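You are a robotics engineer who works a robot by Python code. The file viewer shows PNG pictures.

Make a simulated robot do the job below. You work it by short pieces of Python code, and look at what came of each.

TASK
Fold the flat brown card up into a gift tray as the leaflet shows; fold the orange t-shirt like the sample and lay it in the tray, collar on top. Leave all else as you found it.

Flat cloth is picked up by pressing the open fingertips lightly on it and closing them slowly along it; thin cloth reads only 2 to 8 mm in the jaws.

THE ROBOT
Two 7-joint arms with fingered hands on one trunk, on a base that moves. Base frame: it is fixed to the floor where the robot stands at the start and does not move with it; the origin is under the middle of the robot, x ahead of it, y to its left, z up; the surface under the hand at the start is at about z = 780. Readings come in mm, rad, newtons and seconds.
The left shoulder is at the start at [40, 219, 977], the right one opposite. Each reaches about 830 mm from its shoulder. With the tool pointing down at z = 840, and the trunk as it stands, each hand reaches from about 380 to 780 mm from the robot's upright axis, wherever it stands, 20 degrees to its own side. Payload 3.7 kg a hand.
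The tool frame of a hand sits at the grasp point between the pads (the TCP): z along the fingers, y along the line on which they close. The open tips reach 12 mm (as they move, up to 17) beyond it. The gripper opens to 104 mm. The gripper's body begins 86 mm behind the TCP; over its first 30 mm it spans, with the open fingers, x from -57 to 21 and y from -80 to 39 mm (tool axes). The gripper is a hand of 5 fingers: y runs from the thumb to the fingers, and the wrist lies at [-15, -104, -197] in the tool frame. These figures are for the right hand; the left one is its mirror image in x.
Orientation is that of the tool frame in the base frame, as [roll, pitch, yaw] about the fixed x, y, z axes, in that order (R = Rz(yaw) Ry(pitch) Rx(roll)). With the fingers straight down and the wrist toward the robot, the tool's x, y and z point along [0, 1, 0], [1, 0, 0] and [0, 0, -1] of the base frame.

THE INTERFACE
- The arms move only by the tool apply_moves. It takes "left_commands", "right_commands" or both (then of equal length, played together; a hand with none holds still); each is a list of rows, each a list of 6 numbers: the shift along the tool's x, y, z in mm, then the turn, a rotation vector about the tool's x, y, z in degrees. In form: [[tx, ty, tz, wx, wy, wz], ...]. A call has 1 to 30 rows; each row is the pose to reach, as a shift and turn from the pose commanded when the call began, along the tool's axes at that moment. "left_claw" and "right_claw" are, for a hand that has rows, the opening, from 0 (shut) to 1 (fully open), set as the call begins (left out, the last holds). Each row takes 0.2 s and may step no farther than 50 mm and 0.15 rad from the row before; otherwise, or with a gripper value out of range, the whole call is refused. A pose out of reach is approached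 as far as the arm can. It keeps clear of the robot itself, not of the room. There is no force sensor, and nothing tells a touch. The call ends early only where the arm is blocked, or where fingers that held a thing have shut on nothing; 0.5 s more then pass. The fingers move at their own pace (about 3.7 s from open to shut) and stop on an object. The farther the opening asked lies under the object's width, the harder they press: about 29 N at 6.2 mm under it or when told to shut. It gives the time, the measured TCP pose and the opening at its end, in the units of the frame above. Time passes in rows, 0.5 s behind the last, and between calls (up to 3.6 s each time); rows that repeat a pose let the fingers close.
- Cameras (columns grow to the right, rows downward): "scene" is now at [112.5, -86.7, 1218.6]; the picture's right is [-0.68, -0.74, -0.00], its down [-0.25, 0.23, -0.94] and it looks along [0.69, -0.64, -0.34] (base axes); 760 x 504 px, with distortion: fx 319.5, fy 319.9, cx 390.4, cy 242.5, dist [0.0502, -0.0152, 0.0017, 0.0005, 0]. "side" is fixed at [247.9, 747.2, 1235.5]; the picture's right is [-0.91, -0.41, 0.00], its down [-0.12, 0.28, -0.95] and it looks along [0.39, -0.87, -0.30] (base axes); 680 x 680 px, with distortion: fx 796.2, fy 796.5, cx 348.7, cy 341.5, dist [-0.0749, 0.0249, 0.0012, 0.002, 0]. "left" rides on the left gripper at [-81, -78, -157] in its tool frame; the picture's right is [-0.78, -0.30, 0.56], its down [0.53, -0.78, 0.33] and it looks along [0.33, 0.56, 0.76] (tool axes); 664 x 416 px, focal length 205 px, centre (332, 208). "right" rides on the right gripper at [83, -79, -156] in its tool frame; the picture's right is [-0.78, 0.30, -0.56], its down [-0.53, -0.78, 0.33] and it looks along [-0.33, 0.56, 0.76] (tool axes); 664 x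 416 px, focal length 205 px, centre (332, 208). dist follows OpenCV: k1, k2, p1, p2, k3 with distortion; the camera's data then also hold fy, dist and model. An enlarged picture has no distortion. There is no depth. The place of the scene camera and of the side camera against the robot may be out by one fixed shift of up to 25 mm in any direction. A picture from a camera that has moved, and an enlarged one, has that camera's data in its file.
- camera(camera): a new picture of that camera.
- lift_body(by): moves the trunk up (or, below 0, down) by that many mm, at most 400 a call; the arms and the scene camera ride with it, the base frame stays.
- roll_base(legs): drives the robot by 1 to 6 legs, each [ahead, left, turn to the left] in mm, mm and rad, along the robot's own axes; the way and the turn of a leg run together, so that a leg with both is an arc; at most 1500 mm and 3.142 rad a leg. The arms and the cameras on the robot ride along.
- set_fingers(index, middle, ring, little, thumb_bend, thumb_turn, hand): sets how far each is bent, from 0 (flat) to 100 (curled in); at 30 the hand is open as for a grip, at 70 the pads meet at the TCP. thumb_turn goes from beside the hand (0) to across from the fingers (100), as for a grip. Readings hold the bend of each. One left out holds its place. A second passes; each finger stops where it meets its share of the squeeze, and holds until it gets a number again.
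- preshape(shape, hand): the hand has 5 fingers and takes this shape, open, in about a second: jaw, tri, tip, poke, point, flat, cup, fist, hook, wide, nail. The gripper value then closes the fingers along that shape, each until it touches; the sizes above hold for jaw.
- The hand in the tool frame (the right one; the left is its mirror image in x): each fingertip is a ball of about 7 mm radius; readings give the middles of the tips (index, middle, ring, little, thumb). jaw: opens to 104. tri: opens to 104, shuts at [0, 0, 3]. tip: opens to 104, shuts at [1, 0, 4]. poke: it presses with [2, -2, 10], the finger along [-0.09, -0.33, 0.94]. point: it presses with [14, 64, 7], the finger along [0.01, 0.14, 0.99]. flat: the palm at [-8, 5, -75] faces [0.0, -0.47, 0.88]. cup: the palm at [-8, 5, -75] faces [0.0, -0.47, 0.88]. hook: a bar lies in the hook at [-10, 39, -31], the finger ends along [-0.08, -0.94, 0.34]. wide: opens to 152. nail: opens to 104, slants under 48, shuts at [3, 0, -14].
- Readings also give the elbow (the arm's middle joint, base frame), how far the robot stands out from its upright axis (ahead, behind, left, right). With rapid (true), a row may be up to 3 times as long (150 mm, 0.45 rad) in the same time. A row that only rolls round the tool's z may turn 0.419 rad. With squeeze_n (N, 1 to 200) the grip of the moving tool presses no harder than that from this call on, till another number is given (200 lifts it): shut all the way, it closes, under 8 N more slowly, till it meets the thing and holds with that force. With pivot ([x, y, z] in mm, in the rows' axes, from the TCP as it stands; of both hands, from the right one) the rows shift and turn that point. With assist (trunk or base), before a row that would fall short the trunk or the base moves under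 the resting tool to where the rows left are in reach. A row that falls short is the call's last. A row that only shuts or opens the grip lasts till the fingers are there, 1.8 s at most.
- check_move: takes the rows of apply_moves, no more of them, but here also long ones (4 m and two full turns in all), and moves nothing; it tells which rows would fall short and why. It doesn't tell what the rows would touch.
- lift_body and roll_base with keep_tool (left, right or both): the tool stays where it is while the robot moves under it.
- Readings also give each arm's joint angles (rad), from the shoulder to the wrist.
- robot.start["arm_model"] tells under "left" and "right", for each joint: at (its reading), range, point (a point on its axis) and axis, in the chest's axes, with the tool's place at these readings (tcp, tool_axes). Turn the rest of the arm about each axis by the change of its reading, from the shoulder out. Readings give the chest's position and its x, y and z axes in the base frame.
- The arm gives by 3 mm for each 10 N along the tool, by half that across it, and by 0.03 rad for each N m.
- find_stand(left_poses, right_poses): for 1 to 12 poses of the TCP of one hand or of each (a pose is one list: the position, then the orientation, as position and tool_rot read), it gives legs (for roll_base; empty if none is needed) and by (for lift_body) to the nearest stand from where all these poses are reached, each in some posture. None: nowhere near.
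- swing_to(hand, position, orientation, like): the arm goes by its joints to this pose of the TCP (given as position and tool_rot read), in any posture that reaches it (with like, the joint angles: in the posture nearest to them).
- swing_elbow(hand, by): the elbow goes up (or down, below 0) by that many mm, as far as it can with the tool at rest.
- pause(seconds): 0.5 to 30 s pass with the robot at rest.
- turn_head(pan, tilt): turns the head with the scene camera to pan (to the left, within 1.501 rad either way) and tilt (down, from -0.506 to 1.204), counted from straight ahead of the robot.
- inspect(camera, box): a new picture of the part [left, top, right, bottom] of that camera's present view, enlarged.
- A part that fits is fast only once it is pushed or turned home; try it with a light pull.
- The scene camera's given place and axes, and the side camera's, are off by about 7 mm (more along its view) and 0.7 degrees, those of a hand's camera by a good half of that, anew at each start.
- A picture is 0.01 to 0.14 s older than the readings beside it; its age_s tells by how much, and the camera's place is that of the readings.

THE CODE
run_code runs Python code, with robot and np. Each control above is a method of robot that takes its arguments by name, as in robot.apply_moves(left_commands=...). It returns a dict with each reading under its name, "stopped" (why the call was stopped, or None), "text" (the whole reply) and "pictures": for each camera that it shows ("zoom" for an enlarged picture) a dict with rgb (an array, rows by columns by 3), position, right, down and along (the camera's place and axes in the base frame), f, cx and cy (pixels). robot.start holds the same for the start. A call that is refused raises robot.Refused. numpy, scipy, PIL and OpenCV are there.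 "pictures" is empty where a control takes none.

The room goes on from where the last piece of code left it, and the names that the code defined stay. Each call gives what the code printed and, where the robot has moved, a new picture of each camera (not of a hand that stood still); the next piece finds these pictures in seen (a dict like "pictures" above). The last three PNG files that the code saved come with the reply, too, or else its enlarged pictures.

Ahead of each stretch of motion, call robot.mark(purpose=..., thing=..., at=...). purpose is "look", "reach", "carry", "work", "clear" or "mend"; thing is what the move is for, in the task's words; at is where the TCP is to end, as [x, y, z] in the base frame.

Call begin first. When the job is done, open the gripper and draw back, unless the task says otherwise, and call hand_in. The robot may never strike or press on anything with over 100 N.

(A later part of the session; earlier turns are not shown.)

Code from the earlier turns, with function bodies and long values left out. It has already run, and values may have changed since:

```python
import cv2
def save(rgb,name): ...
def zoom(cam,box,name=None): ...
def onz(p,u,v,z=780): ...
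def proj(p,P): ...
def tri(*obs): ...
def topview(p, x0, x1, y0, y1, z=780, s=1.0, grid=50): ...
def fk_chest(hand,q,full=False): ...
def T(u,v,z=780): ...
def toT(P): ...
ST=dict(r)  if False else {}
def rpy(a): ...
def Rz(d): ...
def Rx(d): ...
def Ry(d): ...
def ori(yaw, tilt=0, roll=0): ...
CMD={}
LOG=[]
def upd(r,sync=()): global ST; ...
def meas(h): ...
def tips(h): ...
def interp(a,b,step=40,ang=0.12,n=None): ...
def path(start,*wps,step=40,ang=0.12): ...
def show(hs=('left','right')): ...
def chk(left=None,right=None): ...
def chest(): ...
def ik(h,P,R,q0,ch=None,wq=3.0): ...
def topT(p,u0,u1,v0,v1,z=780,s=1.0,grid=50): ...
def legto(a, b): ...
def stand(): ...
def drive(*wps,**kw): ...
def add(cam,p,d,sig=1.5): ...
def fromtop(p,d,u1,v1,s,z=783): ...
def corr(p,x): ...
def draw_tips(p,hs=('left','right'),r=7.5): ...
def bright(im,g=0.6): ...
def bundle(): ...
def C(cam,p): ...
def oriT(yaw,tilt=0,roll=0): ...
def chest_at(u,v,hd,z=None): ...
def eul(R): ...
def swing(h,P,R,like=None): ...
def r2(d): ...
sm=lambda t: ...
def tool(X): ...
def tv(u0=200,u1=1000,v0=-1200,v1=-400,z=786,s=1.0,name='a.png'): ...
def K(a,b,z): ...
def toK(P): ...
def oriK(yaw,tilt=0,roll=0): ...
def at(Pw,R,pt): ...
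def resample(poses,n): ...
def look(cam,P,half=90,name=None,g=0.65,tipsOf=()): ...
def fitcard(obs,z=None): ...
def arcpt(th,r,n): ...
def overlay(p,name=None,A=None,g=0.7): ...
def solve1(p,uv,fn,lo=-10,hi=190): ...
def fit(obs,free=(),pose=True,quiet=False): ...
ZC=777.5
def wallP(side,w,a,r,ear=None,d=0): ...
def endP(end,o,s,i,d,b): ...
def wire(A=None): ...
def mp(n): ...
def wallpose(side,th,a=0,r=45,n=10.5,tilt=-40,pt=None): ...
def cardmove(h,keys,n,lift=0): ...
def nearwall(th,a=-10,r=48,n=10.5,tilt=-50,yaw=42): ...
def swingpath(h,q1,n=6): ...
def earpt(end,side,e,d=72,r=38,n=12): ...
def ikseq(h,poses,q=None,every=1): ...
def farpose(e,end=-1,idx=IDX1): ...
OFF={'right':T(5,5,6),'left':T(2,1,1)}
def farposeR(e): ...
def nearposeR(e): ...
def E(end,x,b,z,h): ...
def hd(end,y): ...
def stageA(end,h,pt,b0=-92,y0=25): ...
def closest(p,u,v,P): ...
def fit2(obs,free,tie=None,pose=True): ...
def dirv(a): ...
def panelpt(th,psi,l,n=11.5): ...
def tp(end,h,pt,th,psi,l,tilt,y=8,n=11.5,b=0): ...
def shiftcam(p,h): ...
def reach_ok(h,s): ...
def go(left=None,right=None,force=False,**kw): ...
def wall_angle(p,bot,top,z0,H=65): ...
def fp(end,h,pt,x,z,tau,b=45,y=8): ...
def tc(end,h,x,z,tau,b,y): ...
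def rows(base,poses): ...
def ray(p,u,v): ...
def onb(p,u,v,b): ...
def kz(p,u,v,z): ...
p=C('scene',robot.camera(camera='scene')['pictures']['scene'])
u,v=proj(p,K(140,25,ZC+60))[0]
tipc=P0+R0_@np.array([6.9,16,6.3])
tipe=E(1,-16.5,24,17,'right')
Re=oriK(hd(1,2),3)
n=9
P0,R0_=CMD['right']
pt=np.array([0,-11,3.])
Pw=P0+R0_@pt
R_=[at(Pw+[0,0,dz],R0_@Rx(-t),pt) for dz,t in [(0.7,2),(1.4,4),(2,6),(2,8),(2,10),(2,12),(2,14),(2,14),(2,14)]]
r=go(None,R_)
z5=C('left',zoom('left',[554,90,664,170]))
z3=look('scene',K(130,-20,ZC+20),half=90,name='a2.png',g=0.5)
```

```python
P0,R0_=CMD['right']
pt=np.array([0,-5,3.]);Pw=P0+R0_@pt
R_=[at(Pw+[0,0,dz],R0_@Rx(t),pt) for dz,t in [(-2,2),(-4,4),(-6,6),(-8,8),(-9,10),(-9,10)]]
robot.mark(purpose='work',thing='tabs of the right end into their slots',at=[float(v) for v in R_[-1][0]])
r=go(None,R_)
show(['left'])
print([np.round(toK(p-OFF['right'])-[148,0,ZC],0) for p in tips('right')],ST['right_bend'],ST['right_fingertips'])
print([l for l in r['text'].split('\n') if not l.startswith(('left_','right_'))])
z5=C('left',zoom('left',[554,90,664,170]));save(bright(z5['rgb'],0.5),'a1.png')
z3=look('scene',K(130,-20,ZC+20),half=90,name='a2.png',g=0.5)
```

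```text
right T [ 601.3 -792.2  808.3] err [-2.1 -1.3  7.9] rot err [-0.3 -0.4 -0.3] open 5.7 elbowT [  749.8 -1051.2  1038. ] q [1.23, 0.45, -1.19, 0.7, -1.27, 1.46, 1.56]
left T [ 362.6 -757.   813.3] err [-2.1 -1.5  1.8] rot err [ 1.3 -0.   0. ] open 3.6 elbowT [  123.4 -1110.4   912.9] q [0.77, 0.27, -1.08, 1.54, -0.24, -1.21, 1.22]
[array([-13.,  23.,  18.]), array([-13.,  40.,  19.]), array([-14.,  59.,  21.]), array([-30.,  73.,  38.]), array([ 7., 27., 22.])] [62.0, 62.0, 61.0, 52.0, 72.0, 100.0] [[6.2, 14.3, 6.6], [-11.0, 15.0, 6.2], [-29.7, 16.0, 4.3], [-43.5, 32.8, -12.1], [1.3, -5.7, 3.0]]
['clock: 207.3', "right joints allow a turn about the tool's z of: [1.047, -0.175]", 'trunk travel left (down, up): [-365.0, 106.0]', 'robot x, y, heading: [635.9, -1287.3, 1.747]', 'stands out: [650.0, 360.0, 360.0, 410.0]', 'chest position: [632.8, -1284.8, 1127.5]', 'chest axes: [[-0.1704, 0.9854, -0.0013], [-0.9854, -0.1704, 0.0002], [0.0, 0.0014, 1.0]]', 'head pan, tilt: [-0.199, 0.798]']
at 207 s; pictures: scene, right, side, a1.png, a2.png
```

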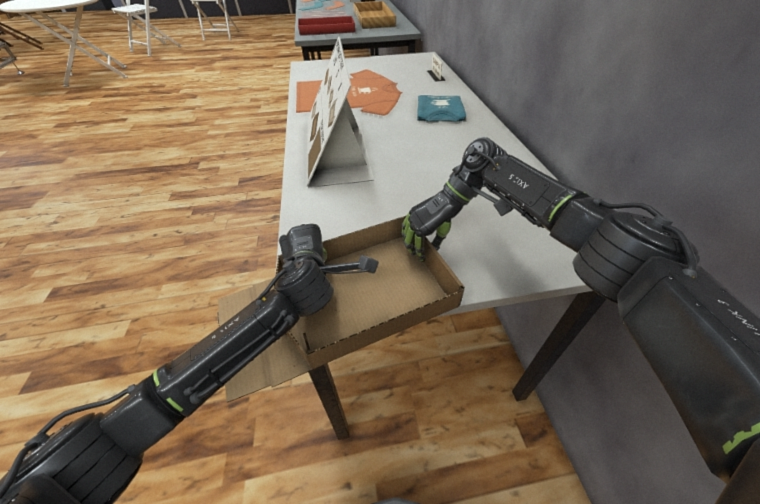

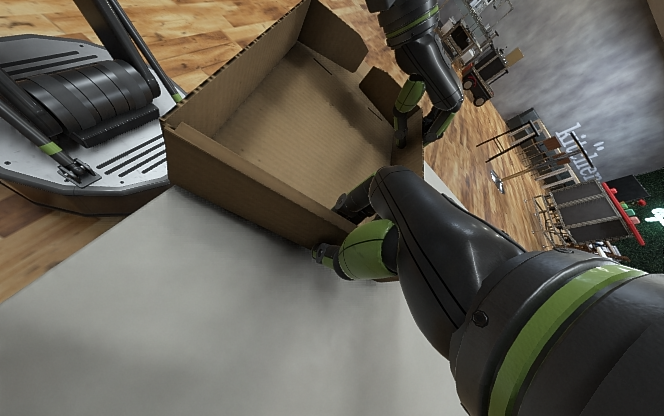

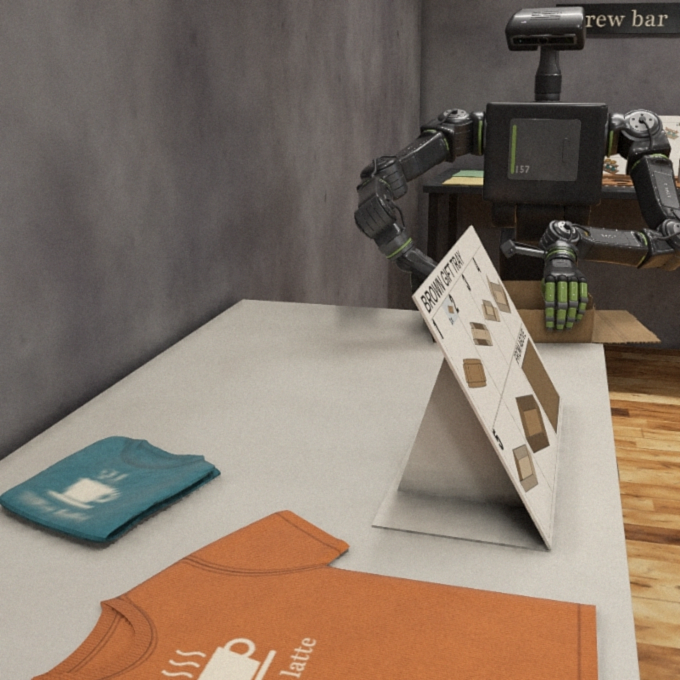

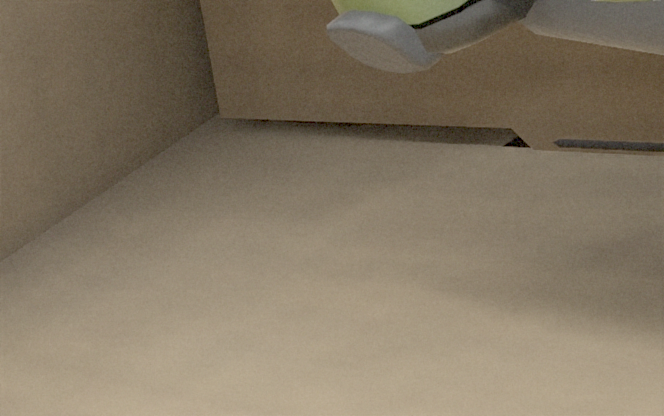

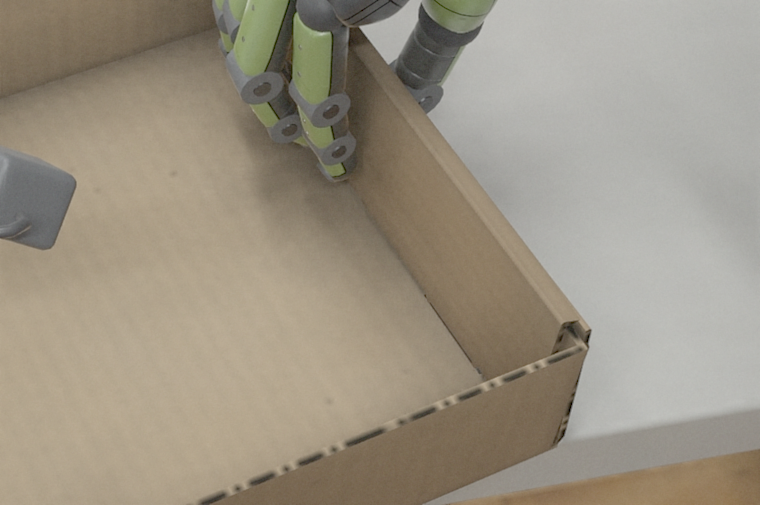

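```python
print([l for t in LOG[-30:] for l in t.split('\n') if 'click' in l.lower() or 'hear' in l.lower() or 'sound' in l.lower()])
zf=look('scene',K(0,-20,ZC+40),half=175,name='a1.png')
```

```text
[]
at 207 s; pictures: a1.png
```

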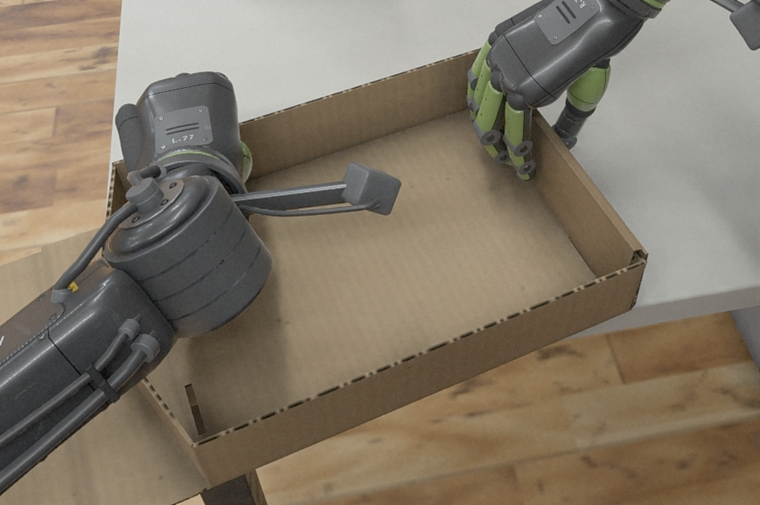

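```python
obs=[(zf,'WC_nr',193,446),(zf,'BC_nr',210,488),(zf,'WC_fr',645,261),(zf,'BC_fr',632,309),(zf,'WC_nl',112,164),(zf,'S_nr',195,409)]
fit2(obs,['wl','wr'])
tt=[toK(p-OFF['right'])-[148,0,ZC] for p in tips('right')];print(np.round(tt,0))
xm=(tt[0][0]+tt[4][0])/2;print('wall mid',xm)
Pm,Rm=meas('right')
pt=np.array([-2,30.5,4.])
w1=(Pm+[0,0,1],Rm)
w2=tc(1,'right',xm+2,62,10,18,5)
w3=at(E(1,xm-8,14,90,'right'),oriK(hd(1,5),-20),pt)
w4=at(E(1,xm-1.5,12,85,'right'),oriK(hd(1,4),-22),pt)
R_=path(CMD['right'],w1+(4,),(Pm+[0,0,3],Rm,2),w2+(16,),w3+(14,),w4+(8,));print(len(R_))
print([np.round(toK(P-OFF['right'])-[148,0,ZC],0).tolist() for P,R in R_])
robot.mark(purpose='reach',thing='top of the right end wall',at=[float(v) for v in R_[-1][0]])
r=go(None,R_,rc=0.45)
print([np.round(toK(p-OFF['right'])-[148,0,ZC],0) for p in tips('right')],ST['right_bend'])
z5=C('left',zoom('left',[554,90,664,170]));save(bright(z5['rgb'],0.5),'a1.png')
z3=look('scene',K(130,-20,ZC+30),half=90,name='a2.png',g=0.5)
z4=look('right',K(147,10,ZC+70),half=25,name='a3.png',g=0.45)
```

```text
card [ 453.  -849.7] 13.4 {'wl': 92.6, 'wr': 84.4} res [0.3 0.9 0.9 3.2 0.5 1.2]
[[-11.  11.  18.]
 [-10.  28.  19.]
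 [-10.  46.  21.]
 [-25.  61.  38.]
 [ 10.  14.  22.]]
wall mid -0.5970806676225919
12
[[6.0, 16.0, 20.0], [5.0, 16.0, 23.0], [4.0, 16.0, 26.0], [4.0, 16.0, 28.0], [3.0, 16.0, 39.0], [2.0, 17.0, 51.0], [1.0, 18.0, 62.0], [8.0, 15.0, 69.0], [15.0, 12.0, 76.0], [21.0, 9.0, 83.0], [24.0, 9.0, 80.0], [27.0, 8.0, 77.0]]
right T [ 625.3 -794.9  862.2] err [-0.5 -0.7  1.4] rot err [ 0.2 -0.1 -0.1] open 47.0 elbowT [  731.6 -1039.2  1057. ] q [1.3, 0.38, -1.05, 0.27, -1.06, 1.76, 1.29]
[array([-2.,  3., 86.]), array([-2., 20., 87.]), array([-2., 37., 89.]), array([  4.,  53., 102.]), array([56.,  5., 64.])] [52.0, 51.0, 51.0, 51.0, 52.0, 100.0]
at 211 s; pictures: scene, right, side, a1.png, a2.png, a3.png
```

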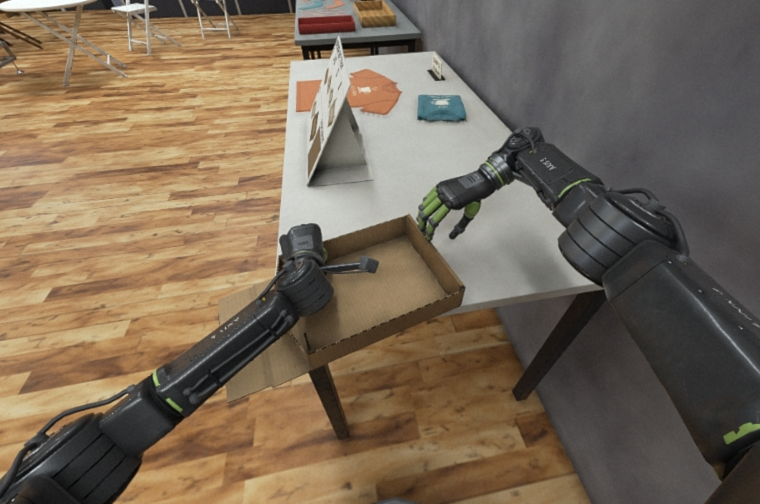

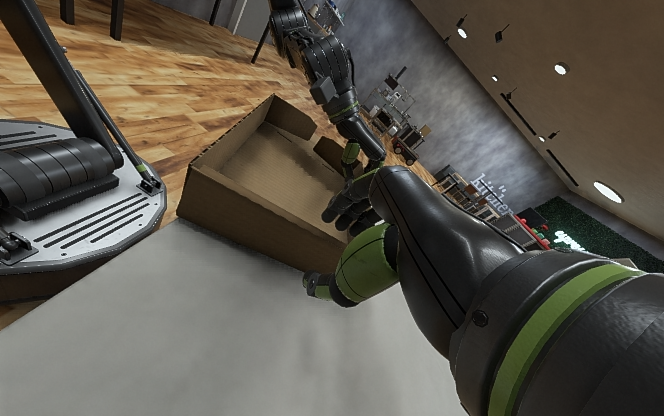

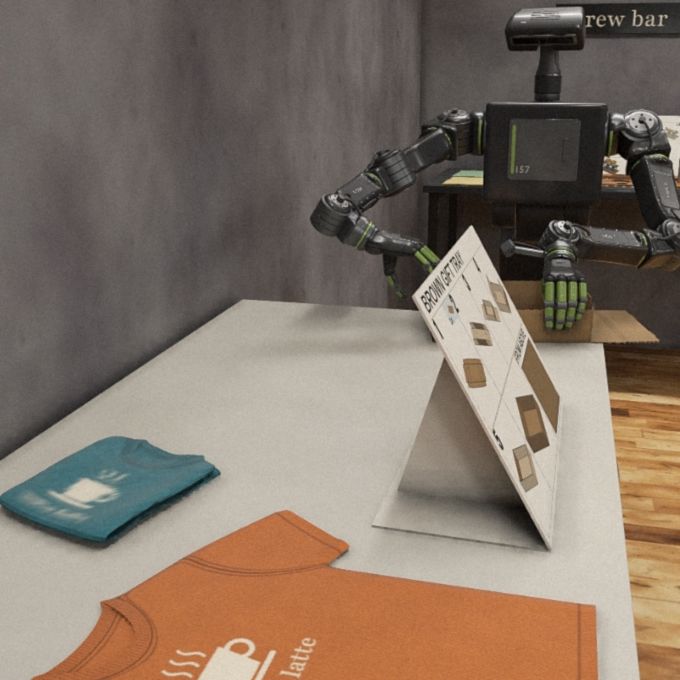

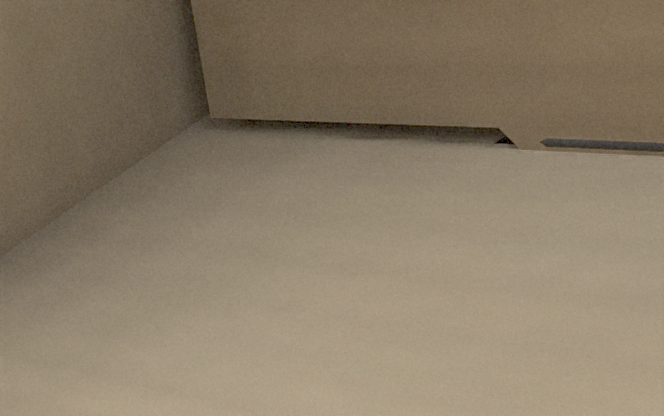

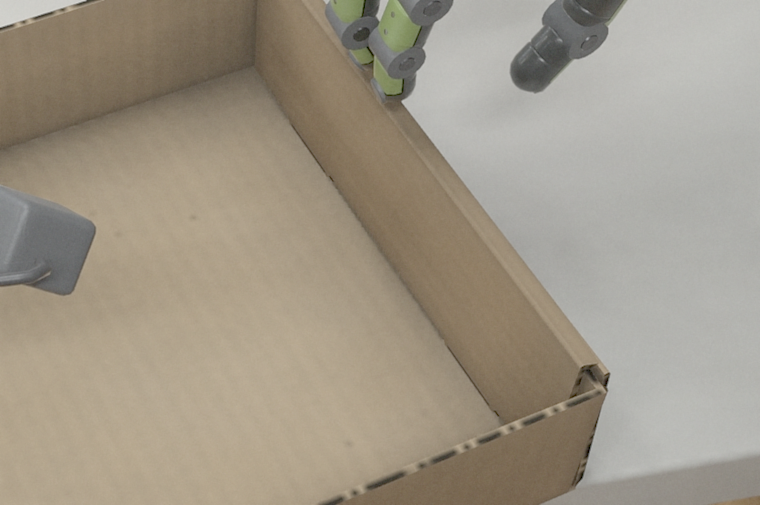

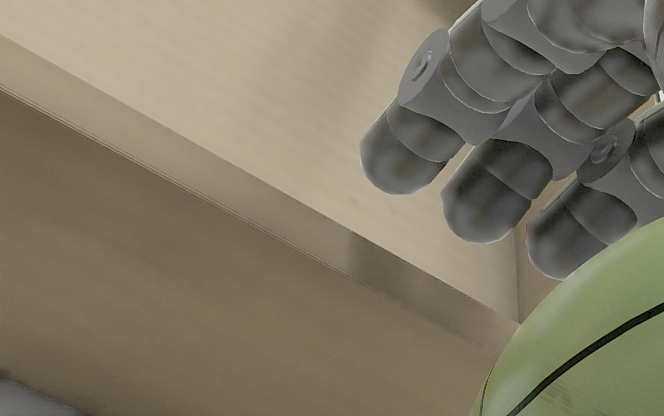

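```python
P0,R0_=CMD['right']
dK=K(1,0,0)-K(0,0,0)
R_=[(P0+dK*0.7+[0,0,-d],R0_) for d in (5,9,13,16,18,18)]
robot.mark(purpose='work',thing='tabs of the right end into their slots',at=[float(v) for v in R_[-1][0]])
r=go(None,R_)
print([np.round(toK(p-OFF['right'])-[148,0,ZC],0) for p in tips('right')],ST['right_bend'])
print([l for l in r['text'].split('\n') if not l.startswith(('left_','right_'))][:3])
z5=C('left',zoom('left',[554,90,664,170]));save(bright(z5['rgb'],0.5),'a1.png')
z3=look('scene',K(130,-20,ZC+30),half=90,name='a2.png',g=0.5)
z4=look('right',K(147,10,ZC+70),half=25,name='a3.png',g=0.45)
```

```text
right right hand would fall short: row 5 (row 5: joint 4 at its end (1 is at the shoulder); short by 4.0 mm and 0.0 rad; the last pose is in reach with the trunk moved by -50.0 mm; with assist the robot looks for a place from which the rows are in reach)
right fingertips at the last pose, as now bent (base frame): [[723.0, -696.0, 852.0], [716.0, -681.0, 852.0], [711.0, -665.0, 855.0], [710.0, -649.0, 8
Traceback (most recent call last):
  File "code140", line 5, in <module>
    r=go(None,R_)
  File "code92", line 13, in go
    if s and not reach_ok(h,s): raise RuntimeError('not in reach; nothing moved')
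                                ^^^^^^^^^^^^^^^^^^^^^^^^^^^^^^^^^^^^^^^^^^^^^^^^^
RuntimeError: not in reach; nothing moved
at 211 s; pictures: scene, side
```

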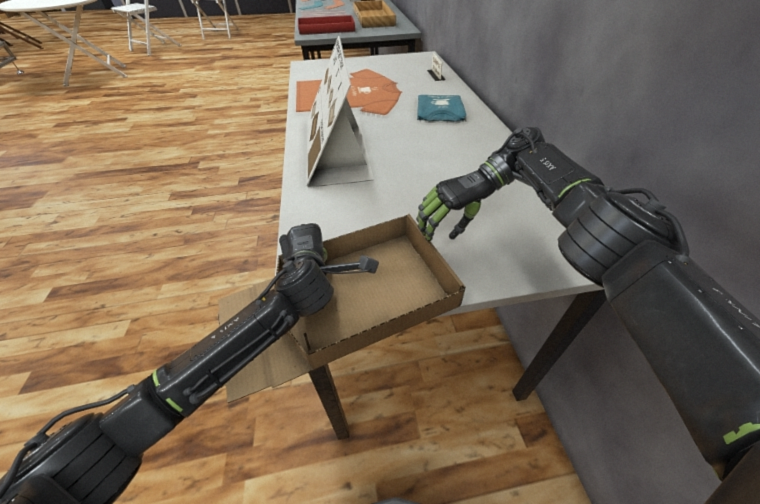

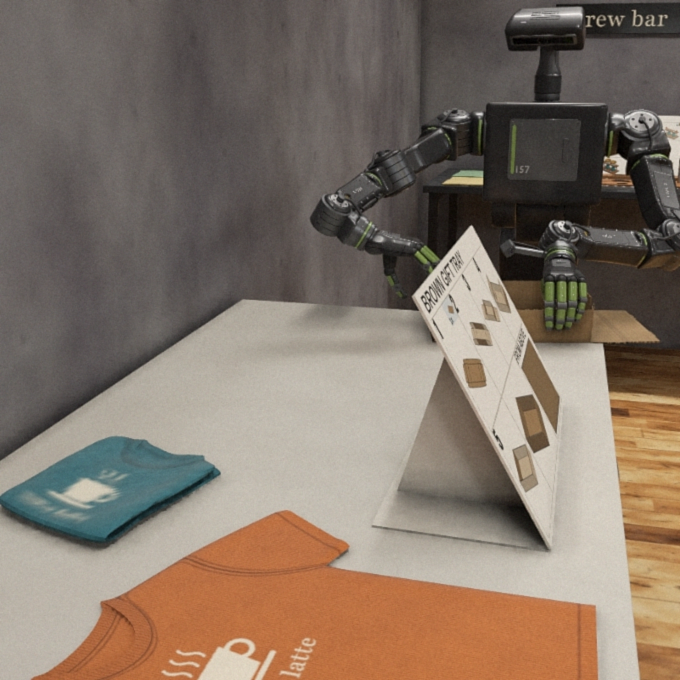

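```python
pt=np.array([-2,30.5,4.])
R_=[at(E(1,-1.5,11,z,'right'),oriK(hd(1,y),-t),pt) for z,y,t in [(82,6.5,19.5),(78.5,9,17),(75,9,17),(71,9,17),(68,9,17),(68,9,17)]]
robot.mark(purpose='work',thing='tabs of the right end into their slots',at=[float(v) for v in R_[-1][0]])
r=go(None,R_)
print([np.round(toK(p-OFF['right'])-[148,0,ZC],0) for p in tips('right')],ST['right_bend'])
print([l for l in r['text'].split('\n') if not l.startswith(('left_','right_'))][:3])
z5=C('left',zoom('left',[554,90,664,170]));save(bright(z5['rgb'],0.5),'a1.png')
z3=look('scene',K(130,-20,ZC+30),half=90,name='a2.png',g=0.5)
z4=look('right',K(147,10,ZC+70),half=25,name='a3.png',g=0.45)
```

```text
right T [ 625.9 -799.8  849.3] err [-1.4 -2.2  2.9] rot err [ 0.  -0.2  0. ] open 47.5 elbowT [  781.5 -1068.5  1034.3] q [1.19, 0.56, -1.04, 0.69, -1.07, 1.54, 1.52]
[array([-3.,  1., 71.]), array([-3., 19., 71.]), array([-1., 34., 74.]), array([ 6., 50., 87.]), array([56., -2., 53.])] [52.0, 51.0, 51.0, 51.0, 52.0, 100.0]
['clock: 212.4', "right joints allow a turn about the tool's z of: [1.047, -0.175]", 'trunk travel left (down, up): [-365.0, 106.0]']
at 212 s; pictures: scene, right, side, a1.png, a2.png, a3.png
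```

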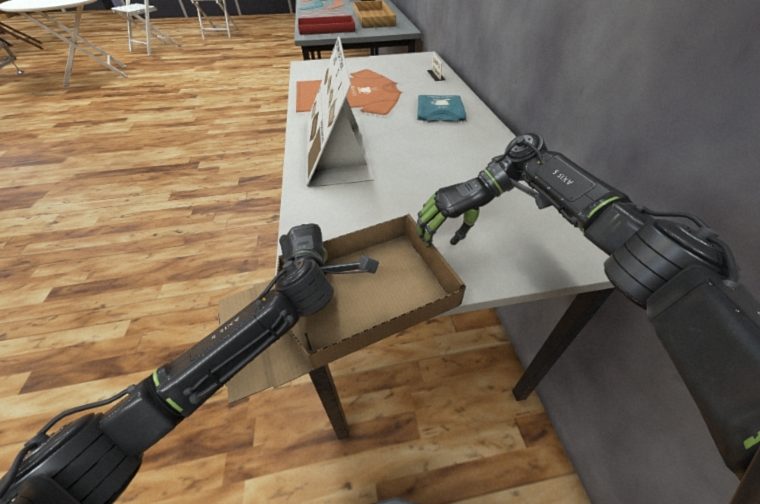

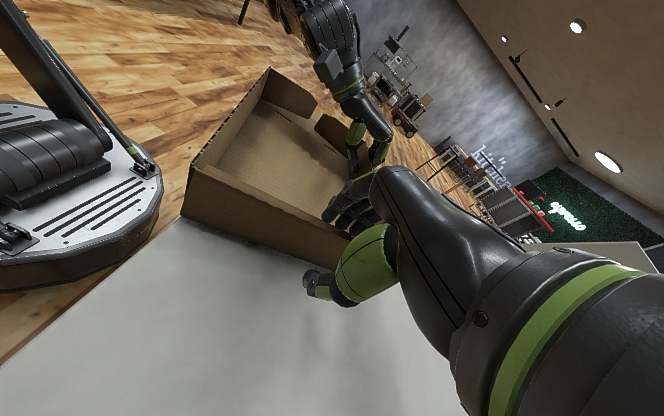

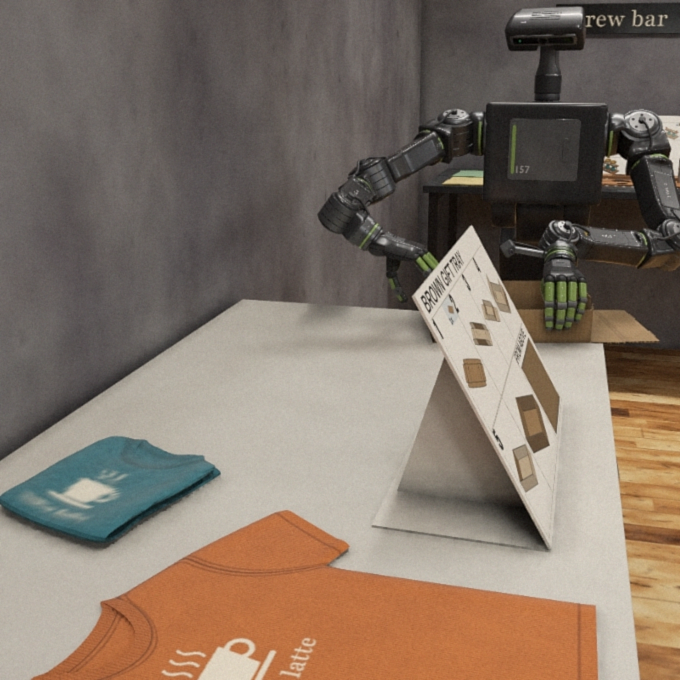

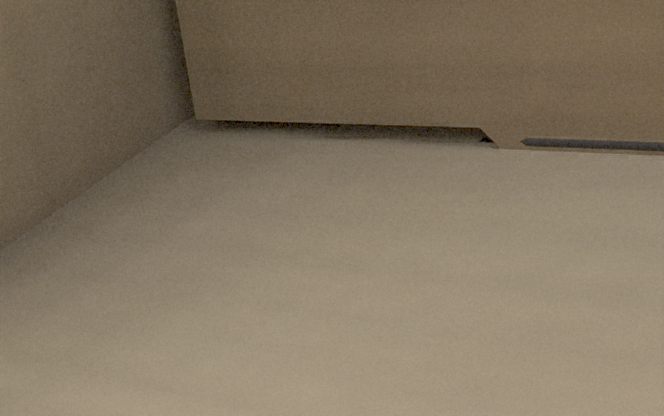

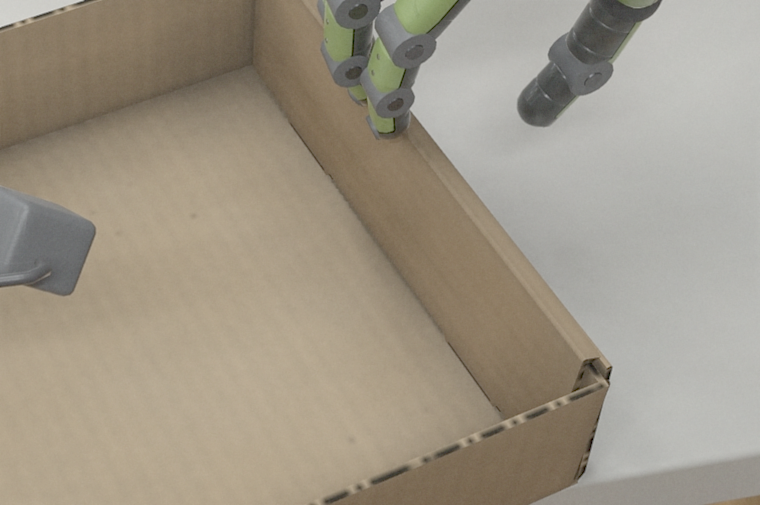

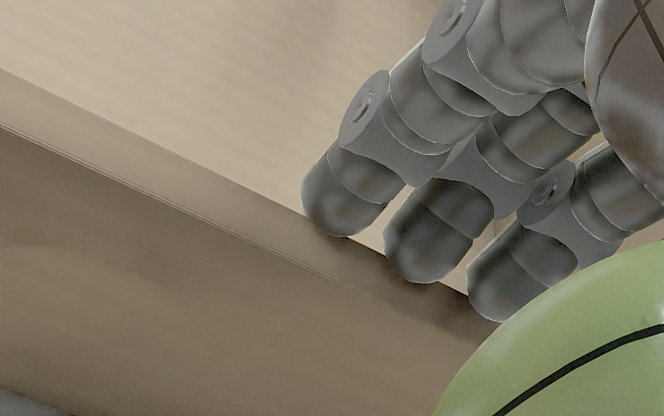

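```python
R_=[at(E(1,x,11,z,'right'),oriK(hd(1,9),-17),pt) for x,z in [(-1,66),(-0.5,64),(0,62),(0,62)]]
robot.mark(purpose='work',thing='tabs of the right end into their slots',at=[float(v) for v in R_[-1][0]])
r=go(None,R_)
print([np.round(toK(p-OFF['right'])-[148,0,ZC],0) for p in tips('right')],ST['right_bend'])
print([l for l in r['text'].split('\n') if not l.startswith(('left_','right_'))][:3])
z5=C('left',zoom('left',[554,90,664,170]));save(bright(z5['rgb'],0.5),'a1.png')
p=C('scene',robot.camera(camera='scene')['pictures']['scene']);u,v=proj(p,K(143,-75,ZC+30))[0]
z3=C('scene',zoom('scene',[int(u-42),int(v-28),int(u+42),int(v+28)]));save(bright(z3['rgb'],0.5),'a2.png')
z4=look('right',K(147,10,ZC+70),half=25,name='a3.png',g=0.45)
```

```text
right T [ 625.9 -799.4  846.7] err [-2.9 -2.1  6.3] rot err [-0.4 -0.4 -0.2] open 49.1 elbowT [  779.5 -1067.3  1033. ] q [1.19, 0.55, -1.04, 0.66, -1.07, 1.55, 1.49]
[array([-4.,  1., 68.]), array([-3., 19., 70.]), array([ 1., 35., 73.]), array([ 6., 50., 85.]), array([56., -2., 51.])] [52.0, 51.0, 52.0, 51.0, 52.0, 100.0]
['clock: 213.4', "right joints allow a turn about the tool's z of: [1.047, -0.175]", 'trunk travel left (down, up): [-365.0, 106.0]']
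at 213 s; pictures: scene, side, a1.png, a2.png, a3.png
```

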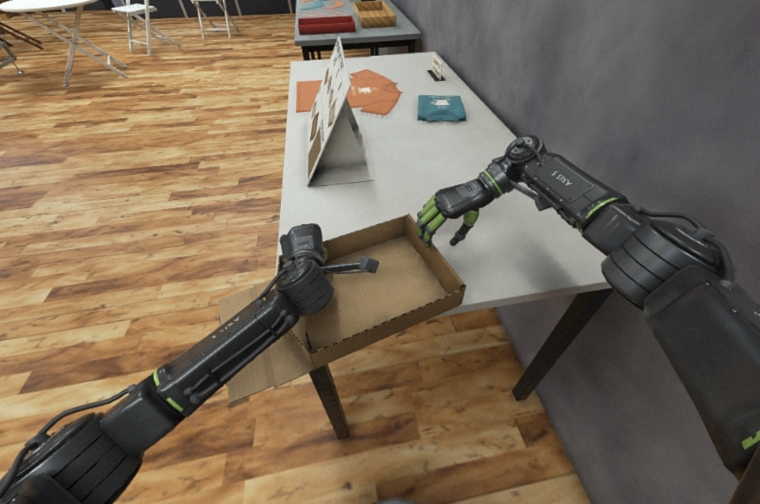

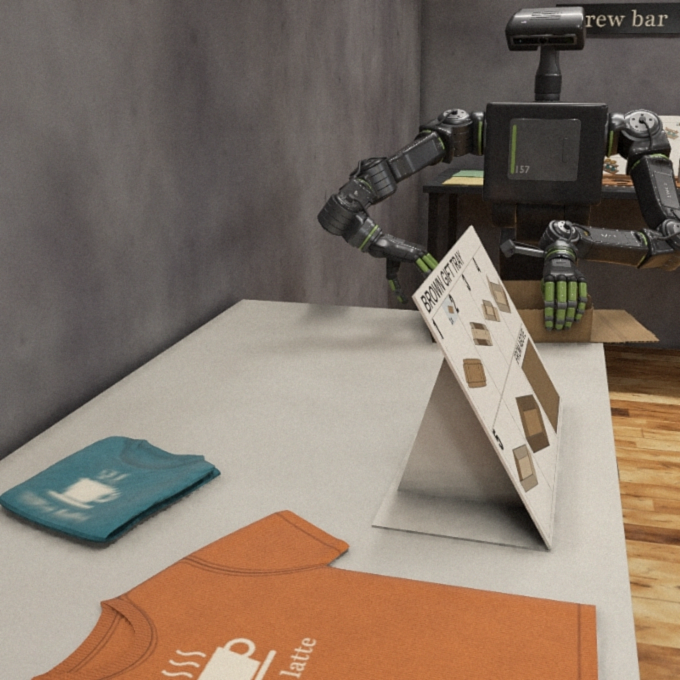

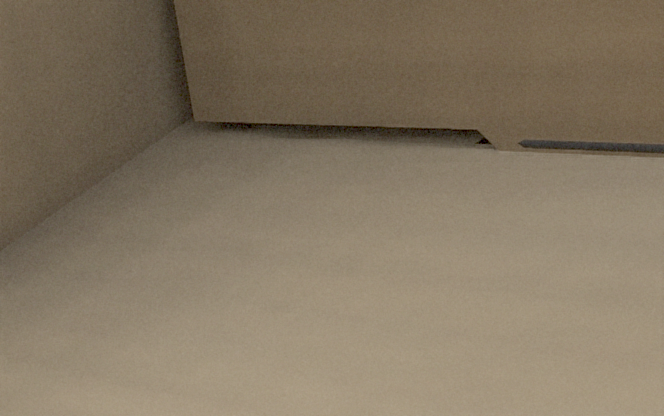

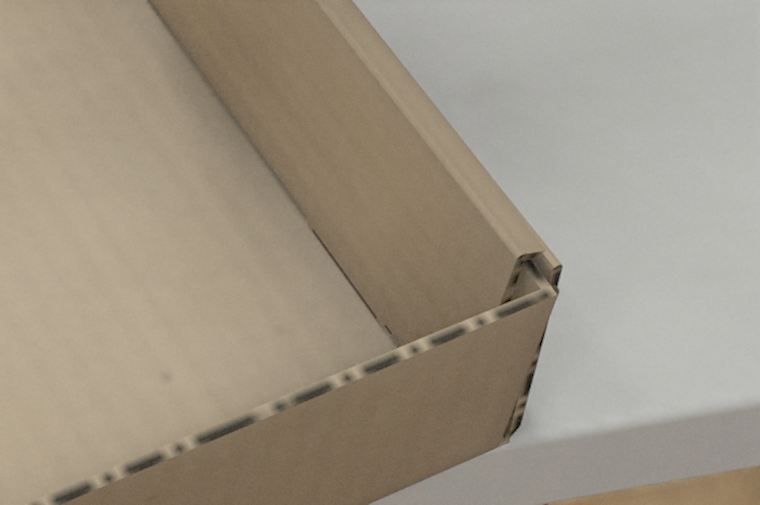

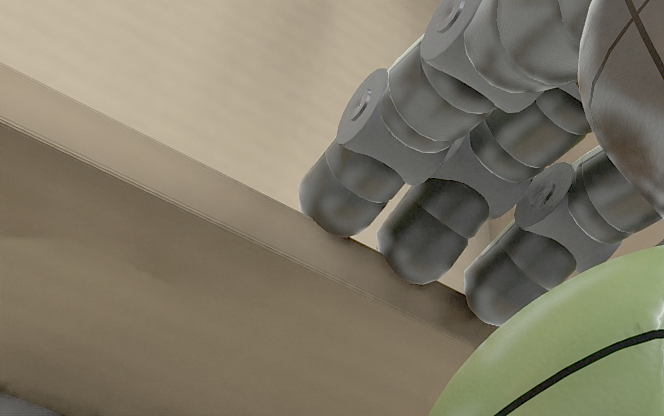

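```python
R_=[at(E(1,x,11,z,'right'),oriK(hd(1,9),-17),pt) for x,z in [(0.5,60),(1,58),(1.5,56),(1.5,56)]]
r=go(None,R_)
print([np.round(toK(p-OFF['right'])-[148,0,ZC],0) for p in tips('right')],ST['right_bend'])
print([l for l in r['text'].split('\n') if not l.startswith(('left_','right_'))][:3])
z5=C('left',zoom('left',[554,90,664,170]));save(bright(z5['rgb'],0.5),'a1.png')
p=C('scene',robot.camera(camera='scene')['pictures']['scene']);u,v=proj(p,K(143,-75,ZC+30))[0]
z3=C('scene',zoom('scene',[int(u-42),int(v-28),int(u+42),int(v+28)]));save(bright(z3['rgb'],0.5),'a2.png')
z4=look('right',K(147,10,ZC+70),half=25,name='a3.png',g=0.45)
```

```text
right T [ 624.6 -798.9  845.2] err [-5.6 -2.  10.8] rot err [-1.1 -0.8 -0.6] open 48.3 elbowT [  776.8 -1065.8  1032. ] q [1.19, 0.54, -1.04, 0.64, -1.06, 1.56, 1.47]
[array([-6.,  1., 67.]), array([-4., 19., 68.]), array([ 0., 35., 71.]), array([ 5., 51., 84.]), array([55., -1., 49.])] [52.0, 51.0, 52.0, 51.0, 52.0, 100.0]
['clock: 214.7', "right joints allow a turn about the tool's z of: [1.047, -0.175]", 'trunk travel left (down, up): [-365.0, 106.0]']
at 215 s; pictures: scene, side, a1.png, a2.png, a3.png
```

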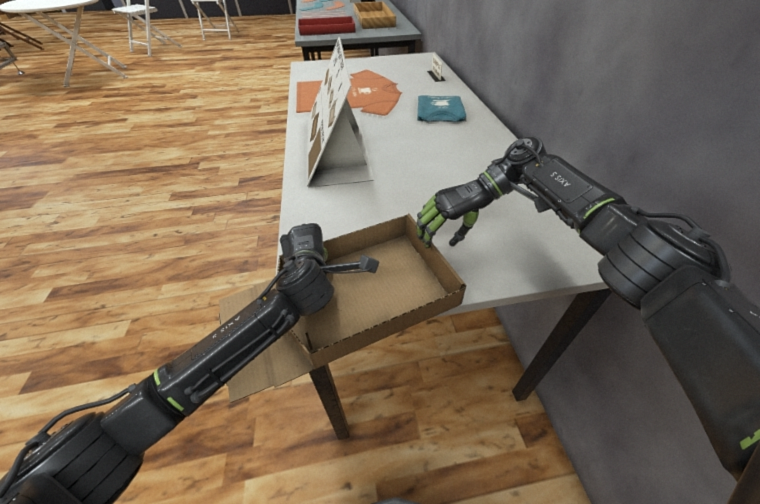

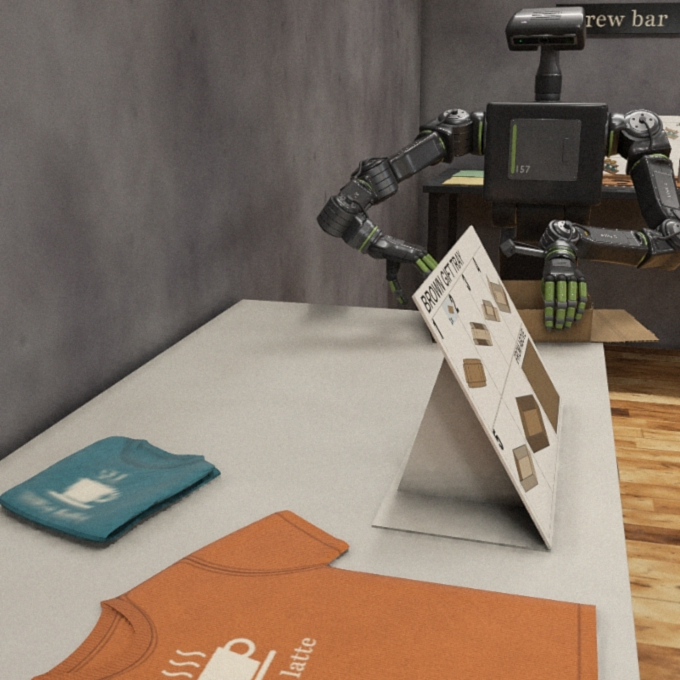

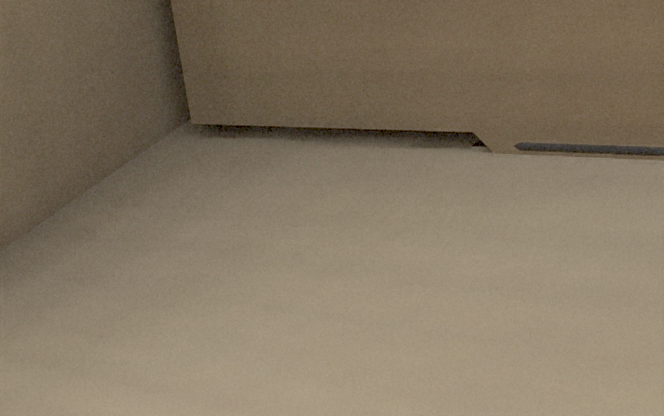

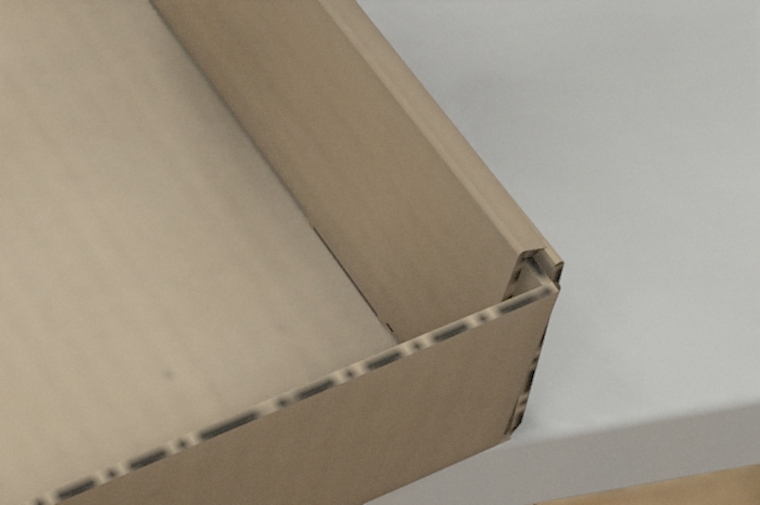

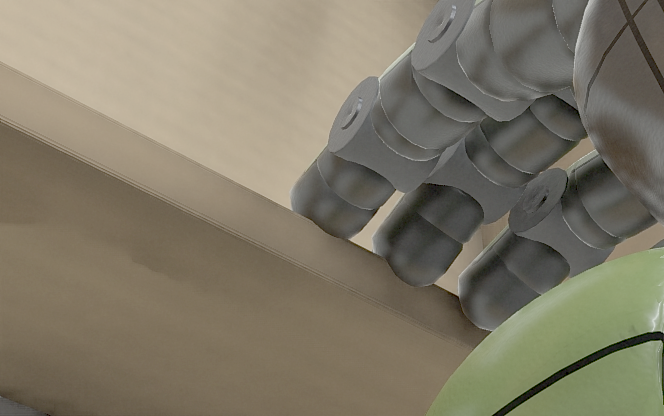

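```python
z5=C('left',zoom('left',[554,90,664,170]))
im=bright(z5['rgb'],0.5)[110:175,440:600];save(cv2.resize(im,None,fx=5,fy=5,interpolation=cv2.INTER_CUBIC),'a1.png')
def onx(p,u,v,x):
    o,d=ray(p,u,v);k0=toK(o)-[148,0,ZC];k1=toK(o+d)-[148,0,ZC];t=(x-k0[0])/(k1[0]-k0[0]);return np.round(k0+t*(k1-k0),2)
for nm,uv in dict(base=(470,132),floor=(491,152),corner=(191,124),bead=(516,147),edge2=(330,128)).items(): print(nm,onx(z5,*uv,-4))
z4=look('right',K(147,-108,ZC+62),half=15,name='a3.png',g=0.45)
p=C('scene',robot.camera(camera='scene')['pictures']['scene']);u,v=proj(p,K(146,-108,ZC+60))[0]
z3=C('scene',zoom('scene',[int(u-18),int(v-12),int(u+18),int(v+12)]));save(bright(z3['rgb'],0.5),'a2.png')
print(toK(z4['position'])-[148,0,ZC])
```

```text
base [-4.  72.9 10.5]
floor [-4.  71.1  7.8]
corner [ -4.  101.4  10.4]
bead [-4.  69.1  8.6]
edge2 [-4.  85.9 10.4]
[137.7 -87.8 193.1]
at 215 s; pictures: a1.png, a3.png, a2.png
```

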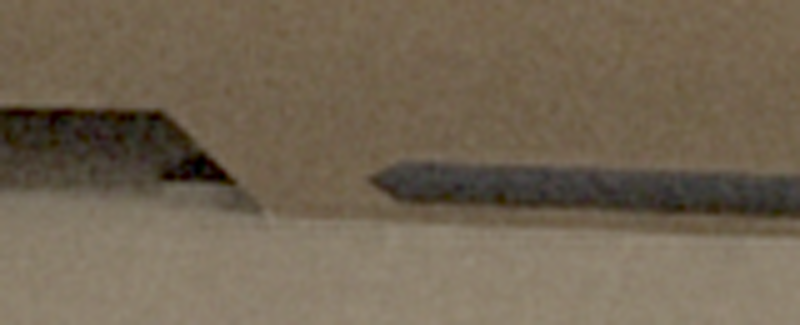

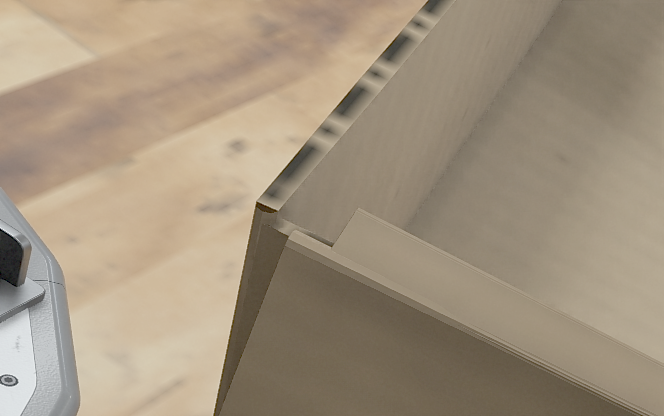

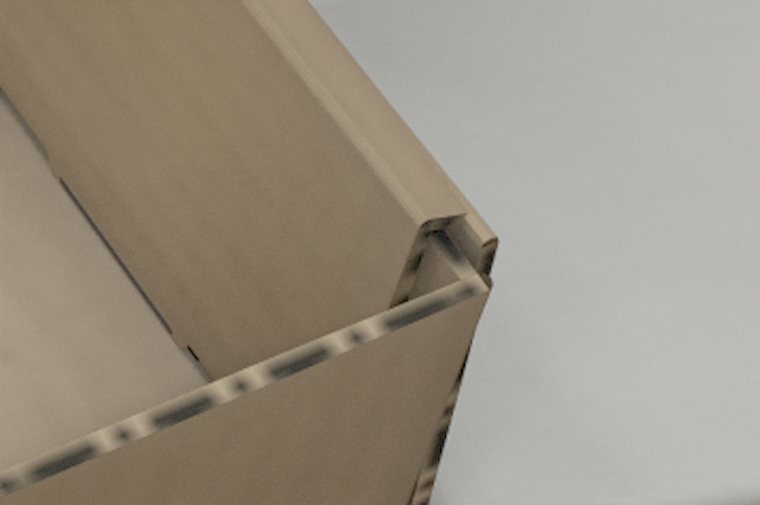

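```python
pt=np.array([-2,30.5,4.])
w1=at(E(1,-3,12,78,'right'),oriK(hd(1,8),-16),pt)
w2=at(E(1,-20,20,78,'right'),oriK(hd(1,5),-13),pt)
w3=tc(1,'right',3,52,9,26,2)
w4=tc(1,'right',5,27,8,28,1)
R_=path(CMD['right'],w1+(12,),w2+(12,),w3+(13,),w4+(10,));print(len(R_))
robot.mark(purpose='reach',thing='right end wall of the tray',at=[float(v) for v in R_[-1][0]])
r=go(None,R_[:4],quiet=True)
r=go(None,R_[4:],rc=0.27)
print([np.round(toK(p-OFF['right'])-[148,0,ZC],0) for p in tips('right')],ST['right_bend'])
robot.mark(purpose='work',thing='tabs of the right end into their slots',at=[float(v) for v in R_[-1][0]])
r=upd(robot.set_fingers(index=72,middle=72,ring=71,little=52,thumb_bend=78,hand='right'));LOG.append(r['text'])
show()
print([np.round(toK(p-OFF['right'])-[148,0,ZC],0) for p in tips('right')],ST['right_bend'],ST['right_fingertips'])
def tabview(name='a1.png'):
    z5=C('left',zoom('left',[554,90,664,170]));im=bright(z5['rgb'],0.5)
    save(np.vstack([im,cv2.resize(im[100:185,430:596],None,fx=4,fy=4,interpolation=cv2.INTER_CUBIC)]),name);return z5
z5=tabview()
print(r['text'])
```

```text
10
right T [ 597.4 -781.8  811.2] err [-1.9 -1.9  0.7] rot err [ 0.2 -0.2 -0.1] open 26.2 elbowT [  685.8 -1027.4  1056.1] q [1.31, 0.24, -1.17, 0.19, -1.2, 1.62, 1.24]
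[array([-19.,  21.,  27.]), array([-18.,  38.,  26.]), array([-19.,  54.,  31.]), array([-19.,  68.,  44.]), array([24., 27., 22.])] [59.0, 59.0, 59.0, 59.0, 60.0, 100.0]
left T [ 362.8 -756.6  813.6] err [-2.  -1.   2.1] rot err [ 1.3 -0.1  0.1] open 3.4 elbowT [  122.1 -1111.3   913. ] q [0.77, 0.27, -1.08, 1.55, -0.23, -1.21, 1.22]
right T [ 599.1 -782.1  811. ] err [-0.2 -2.2  0.5] rot err [ 0.3 -0.1 -0.4] open 4.2 elbowT [  685.8 -1027.4  1056.1] q [1.31, 0.24, -1.17, 0.18, -1.21, 1.63, 1.23]
[array([-8., 19., 25.]), array([-8., 37., 26.]), array([-7., 55., 27.]), array([-27.,  69.,  44.]), array([12., 25., 24.])] [67.0, 67.0, 66.0, 52.0, 69.0, 100.0] [[6.6, 11.5, 3.8], [-10.5, 11.6, 3.5], [-28.5, 12.0, 1.7], [-42.6, 33.3, -11.7], [1.3, -8.4, 2.8]]
clock: 219.2
left_position: [482.7, -686.3, 813.6]
left_tool_rot: [2.658, 0.001, -2.895]
left_opening: 3.4
left_shape: jaw
left_bend: [71.0, 72.0, 72.0, 70.0, 67.0, 100.0]
left_fingertips: [[-6.8, 6.4, 3.4], [11.1, 2.2, 1.1], [27.0, 1.6, -3.6], [41.8, 9.8, -13.0], [-1.7, -7.3, 1.7]]
left_joint angles: [0.773, 0.274, -1.077, 1.548, -0.234, -1.211, 1.218]
left_elbow: [303.8, -1075.9, 913.0]
right_position: [720.0, -672.5, 811.0]
right_tool_rot: [3.008, 0.003, -1.182]
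right_opening: 4.2
right_shape: fingers
right_bend: [67.0, 67.0, 66.0, 52.0, 69.0, 100.0]
right_fingertips: [[6.6, 11.5, 3.8], [-10.5, 11.6, 3.5], [-28.5, 12.0, 1.7], [-42.6, 33.3, -11.7], [1.3, -8.4, 2.8]]
right_joint angles: [1.314, 0.237, -1.168, 0.185, -1.208, 1.63, 1.234]
right_elbow: [846.0, -900.1, 1056.1]
trunk travel left (down, up): [-365.0, 106.0]
robot x, y, heading: [635.9, -1287.3, 1.747]
stands out: [680.0, 360.0, 360.0, 360.0]
chest position: [632.8, -1282.9, 1127.4]
chest axes: [[-0.1704, 0.9854, -0.0029], [-0.9854, -0.1704, 0.0005], [0.0, 0.003, 1.0]]
head pan, tilt: [-0.199, 0.798]
at 219 s; pictures: scene, right, side, a1.png
```

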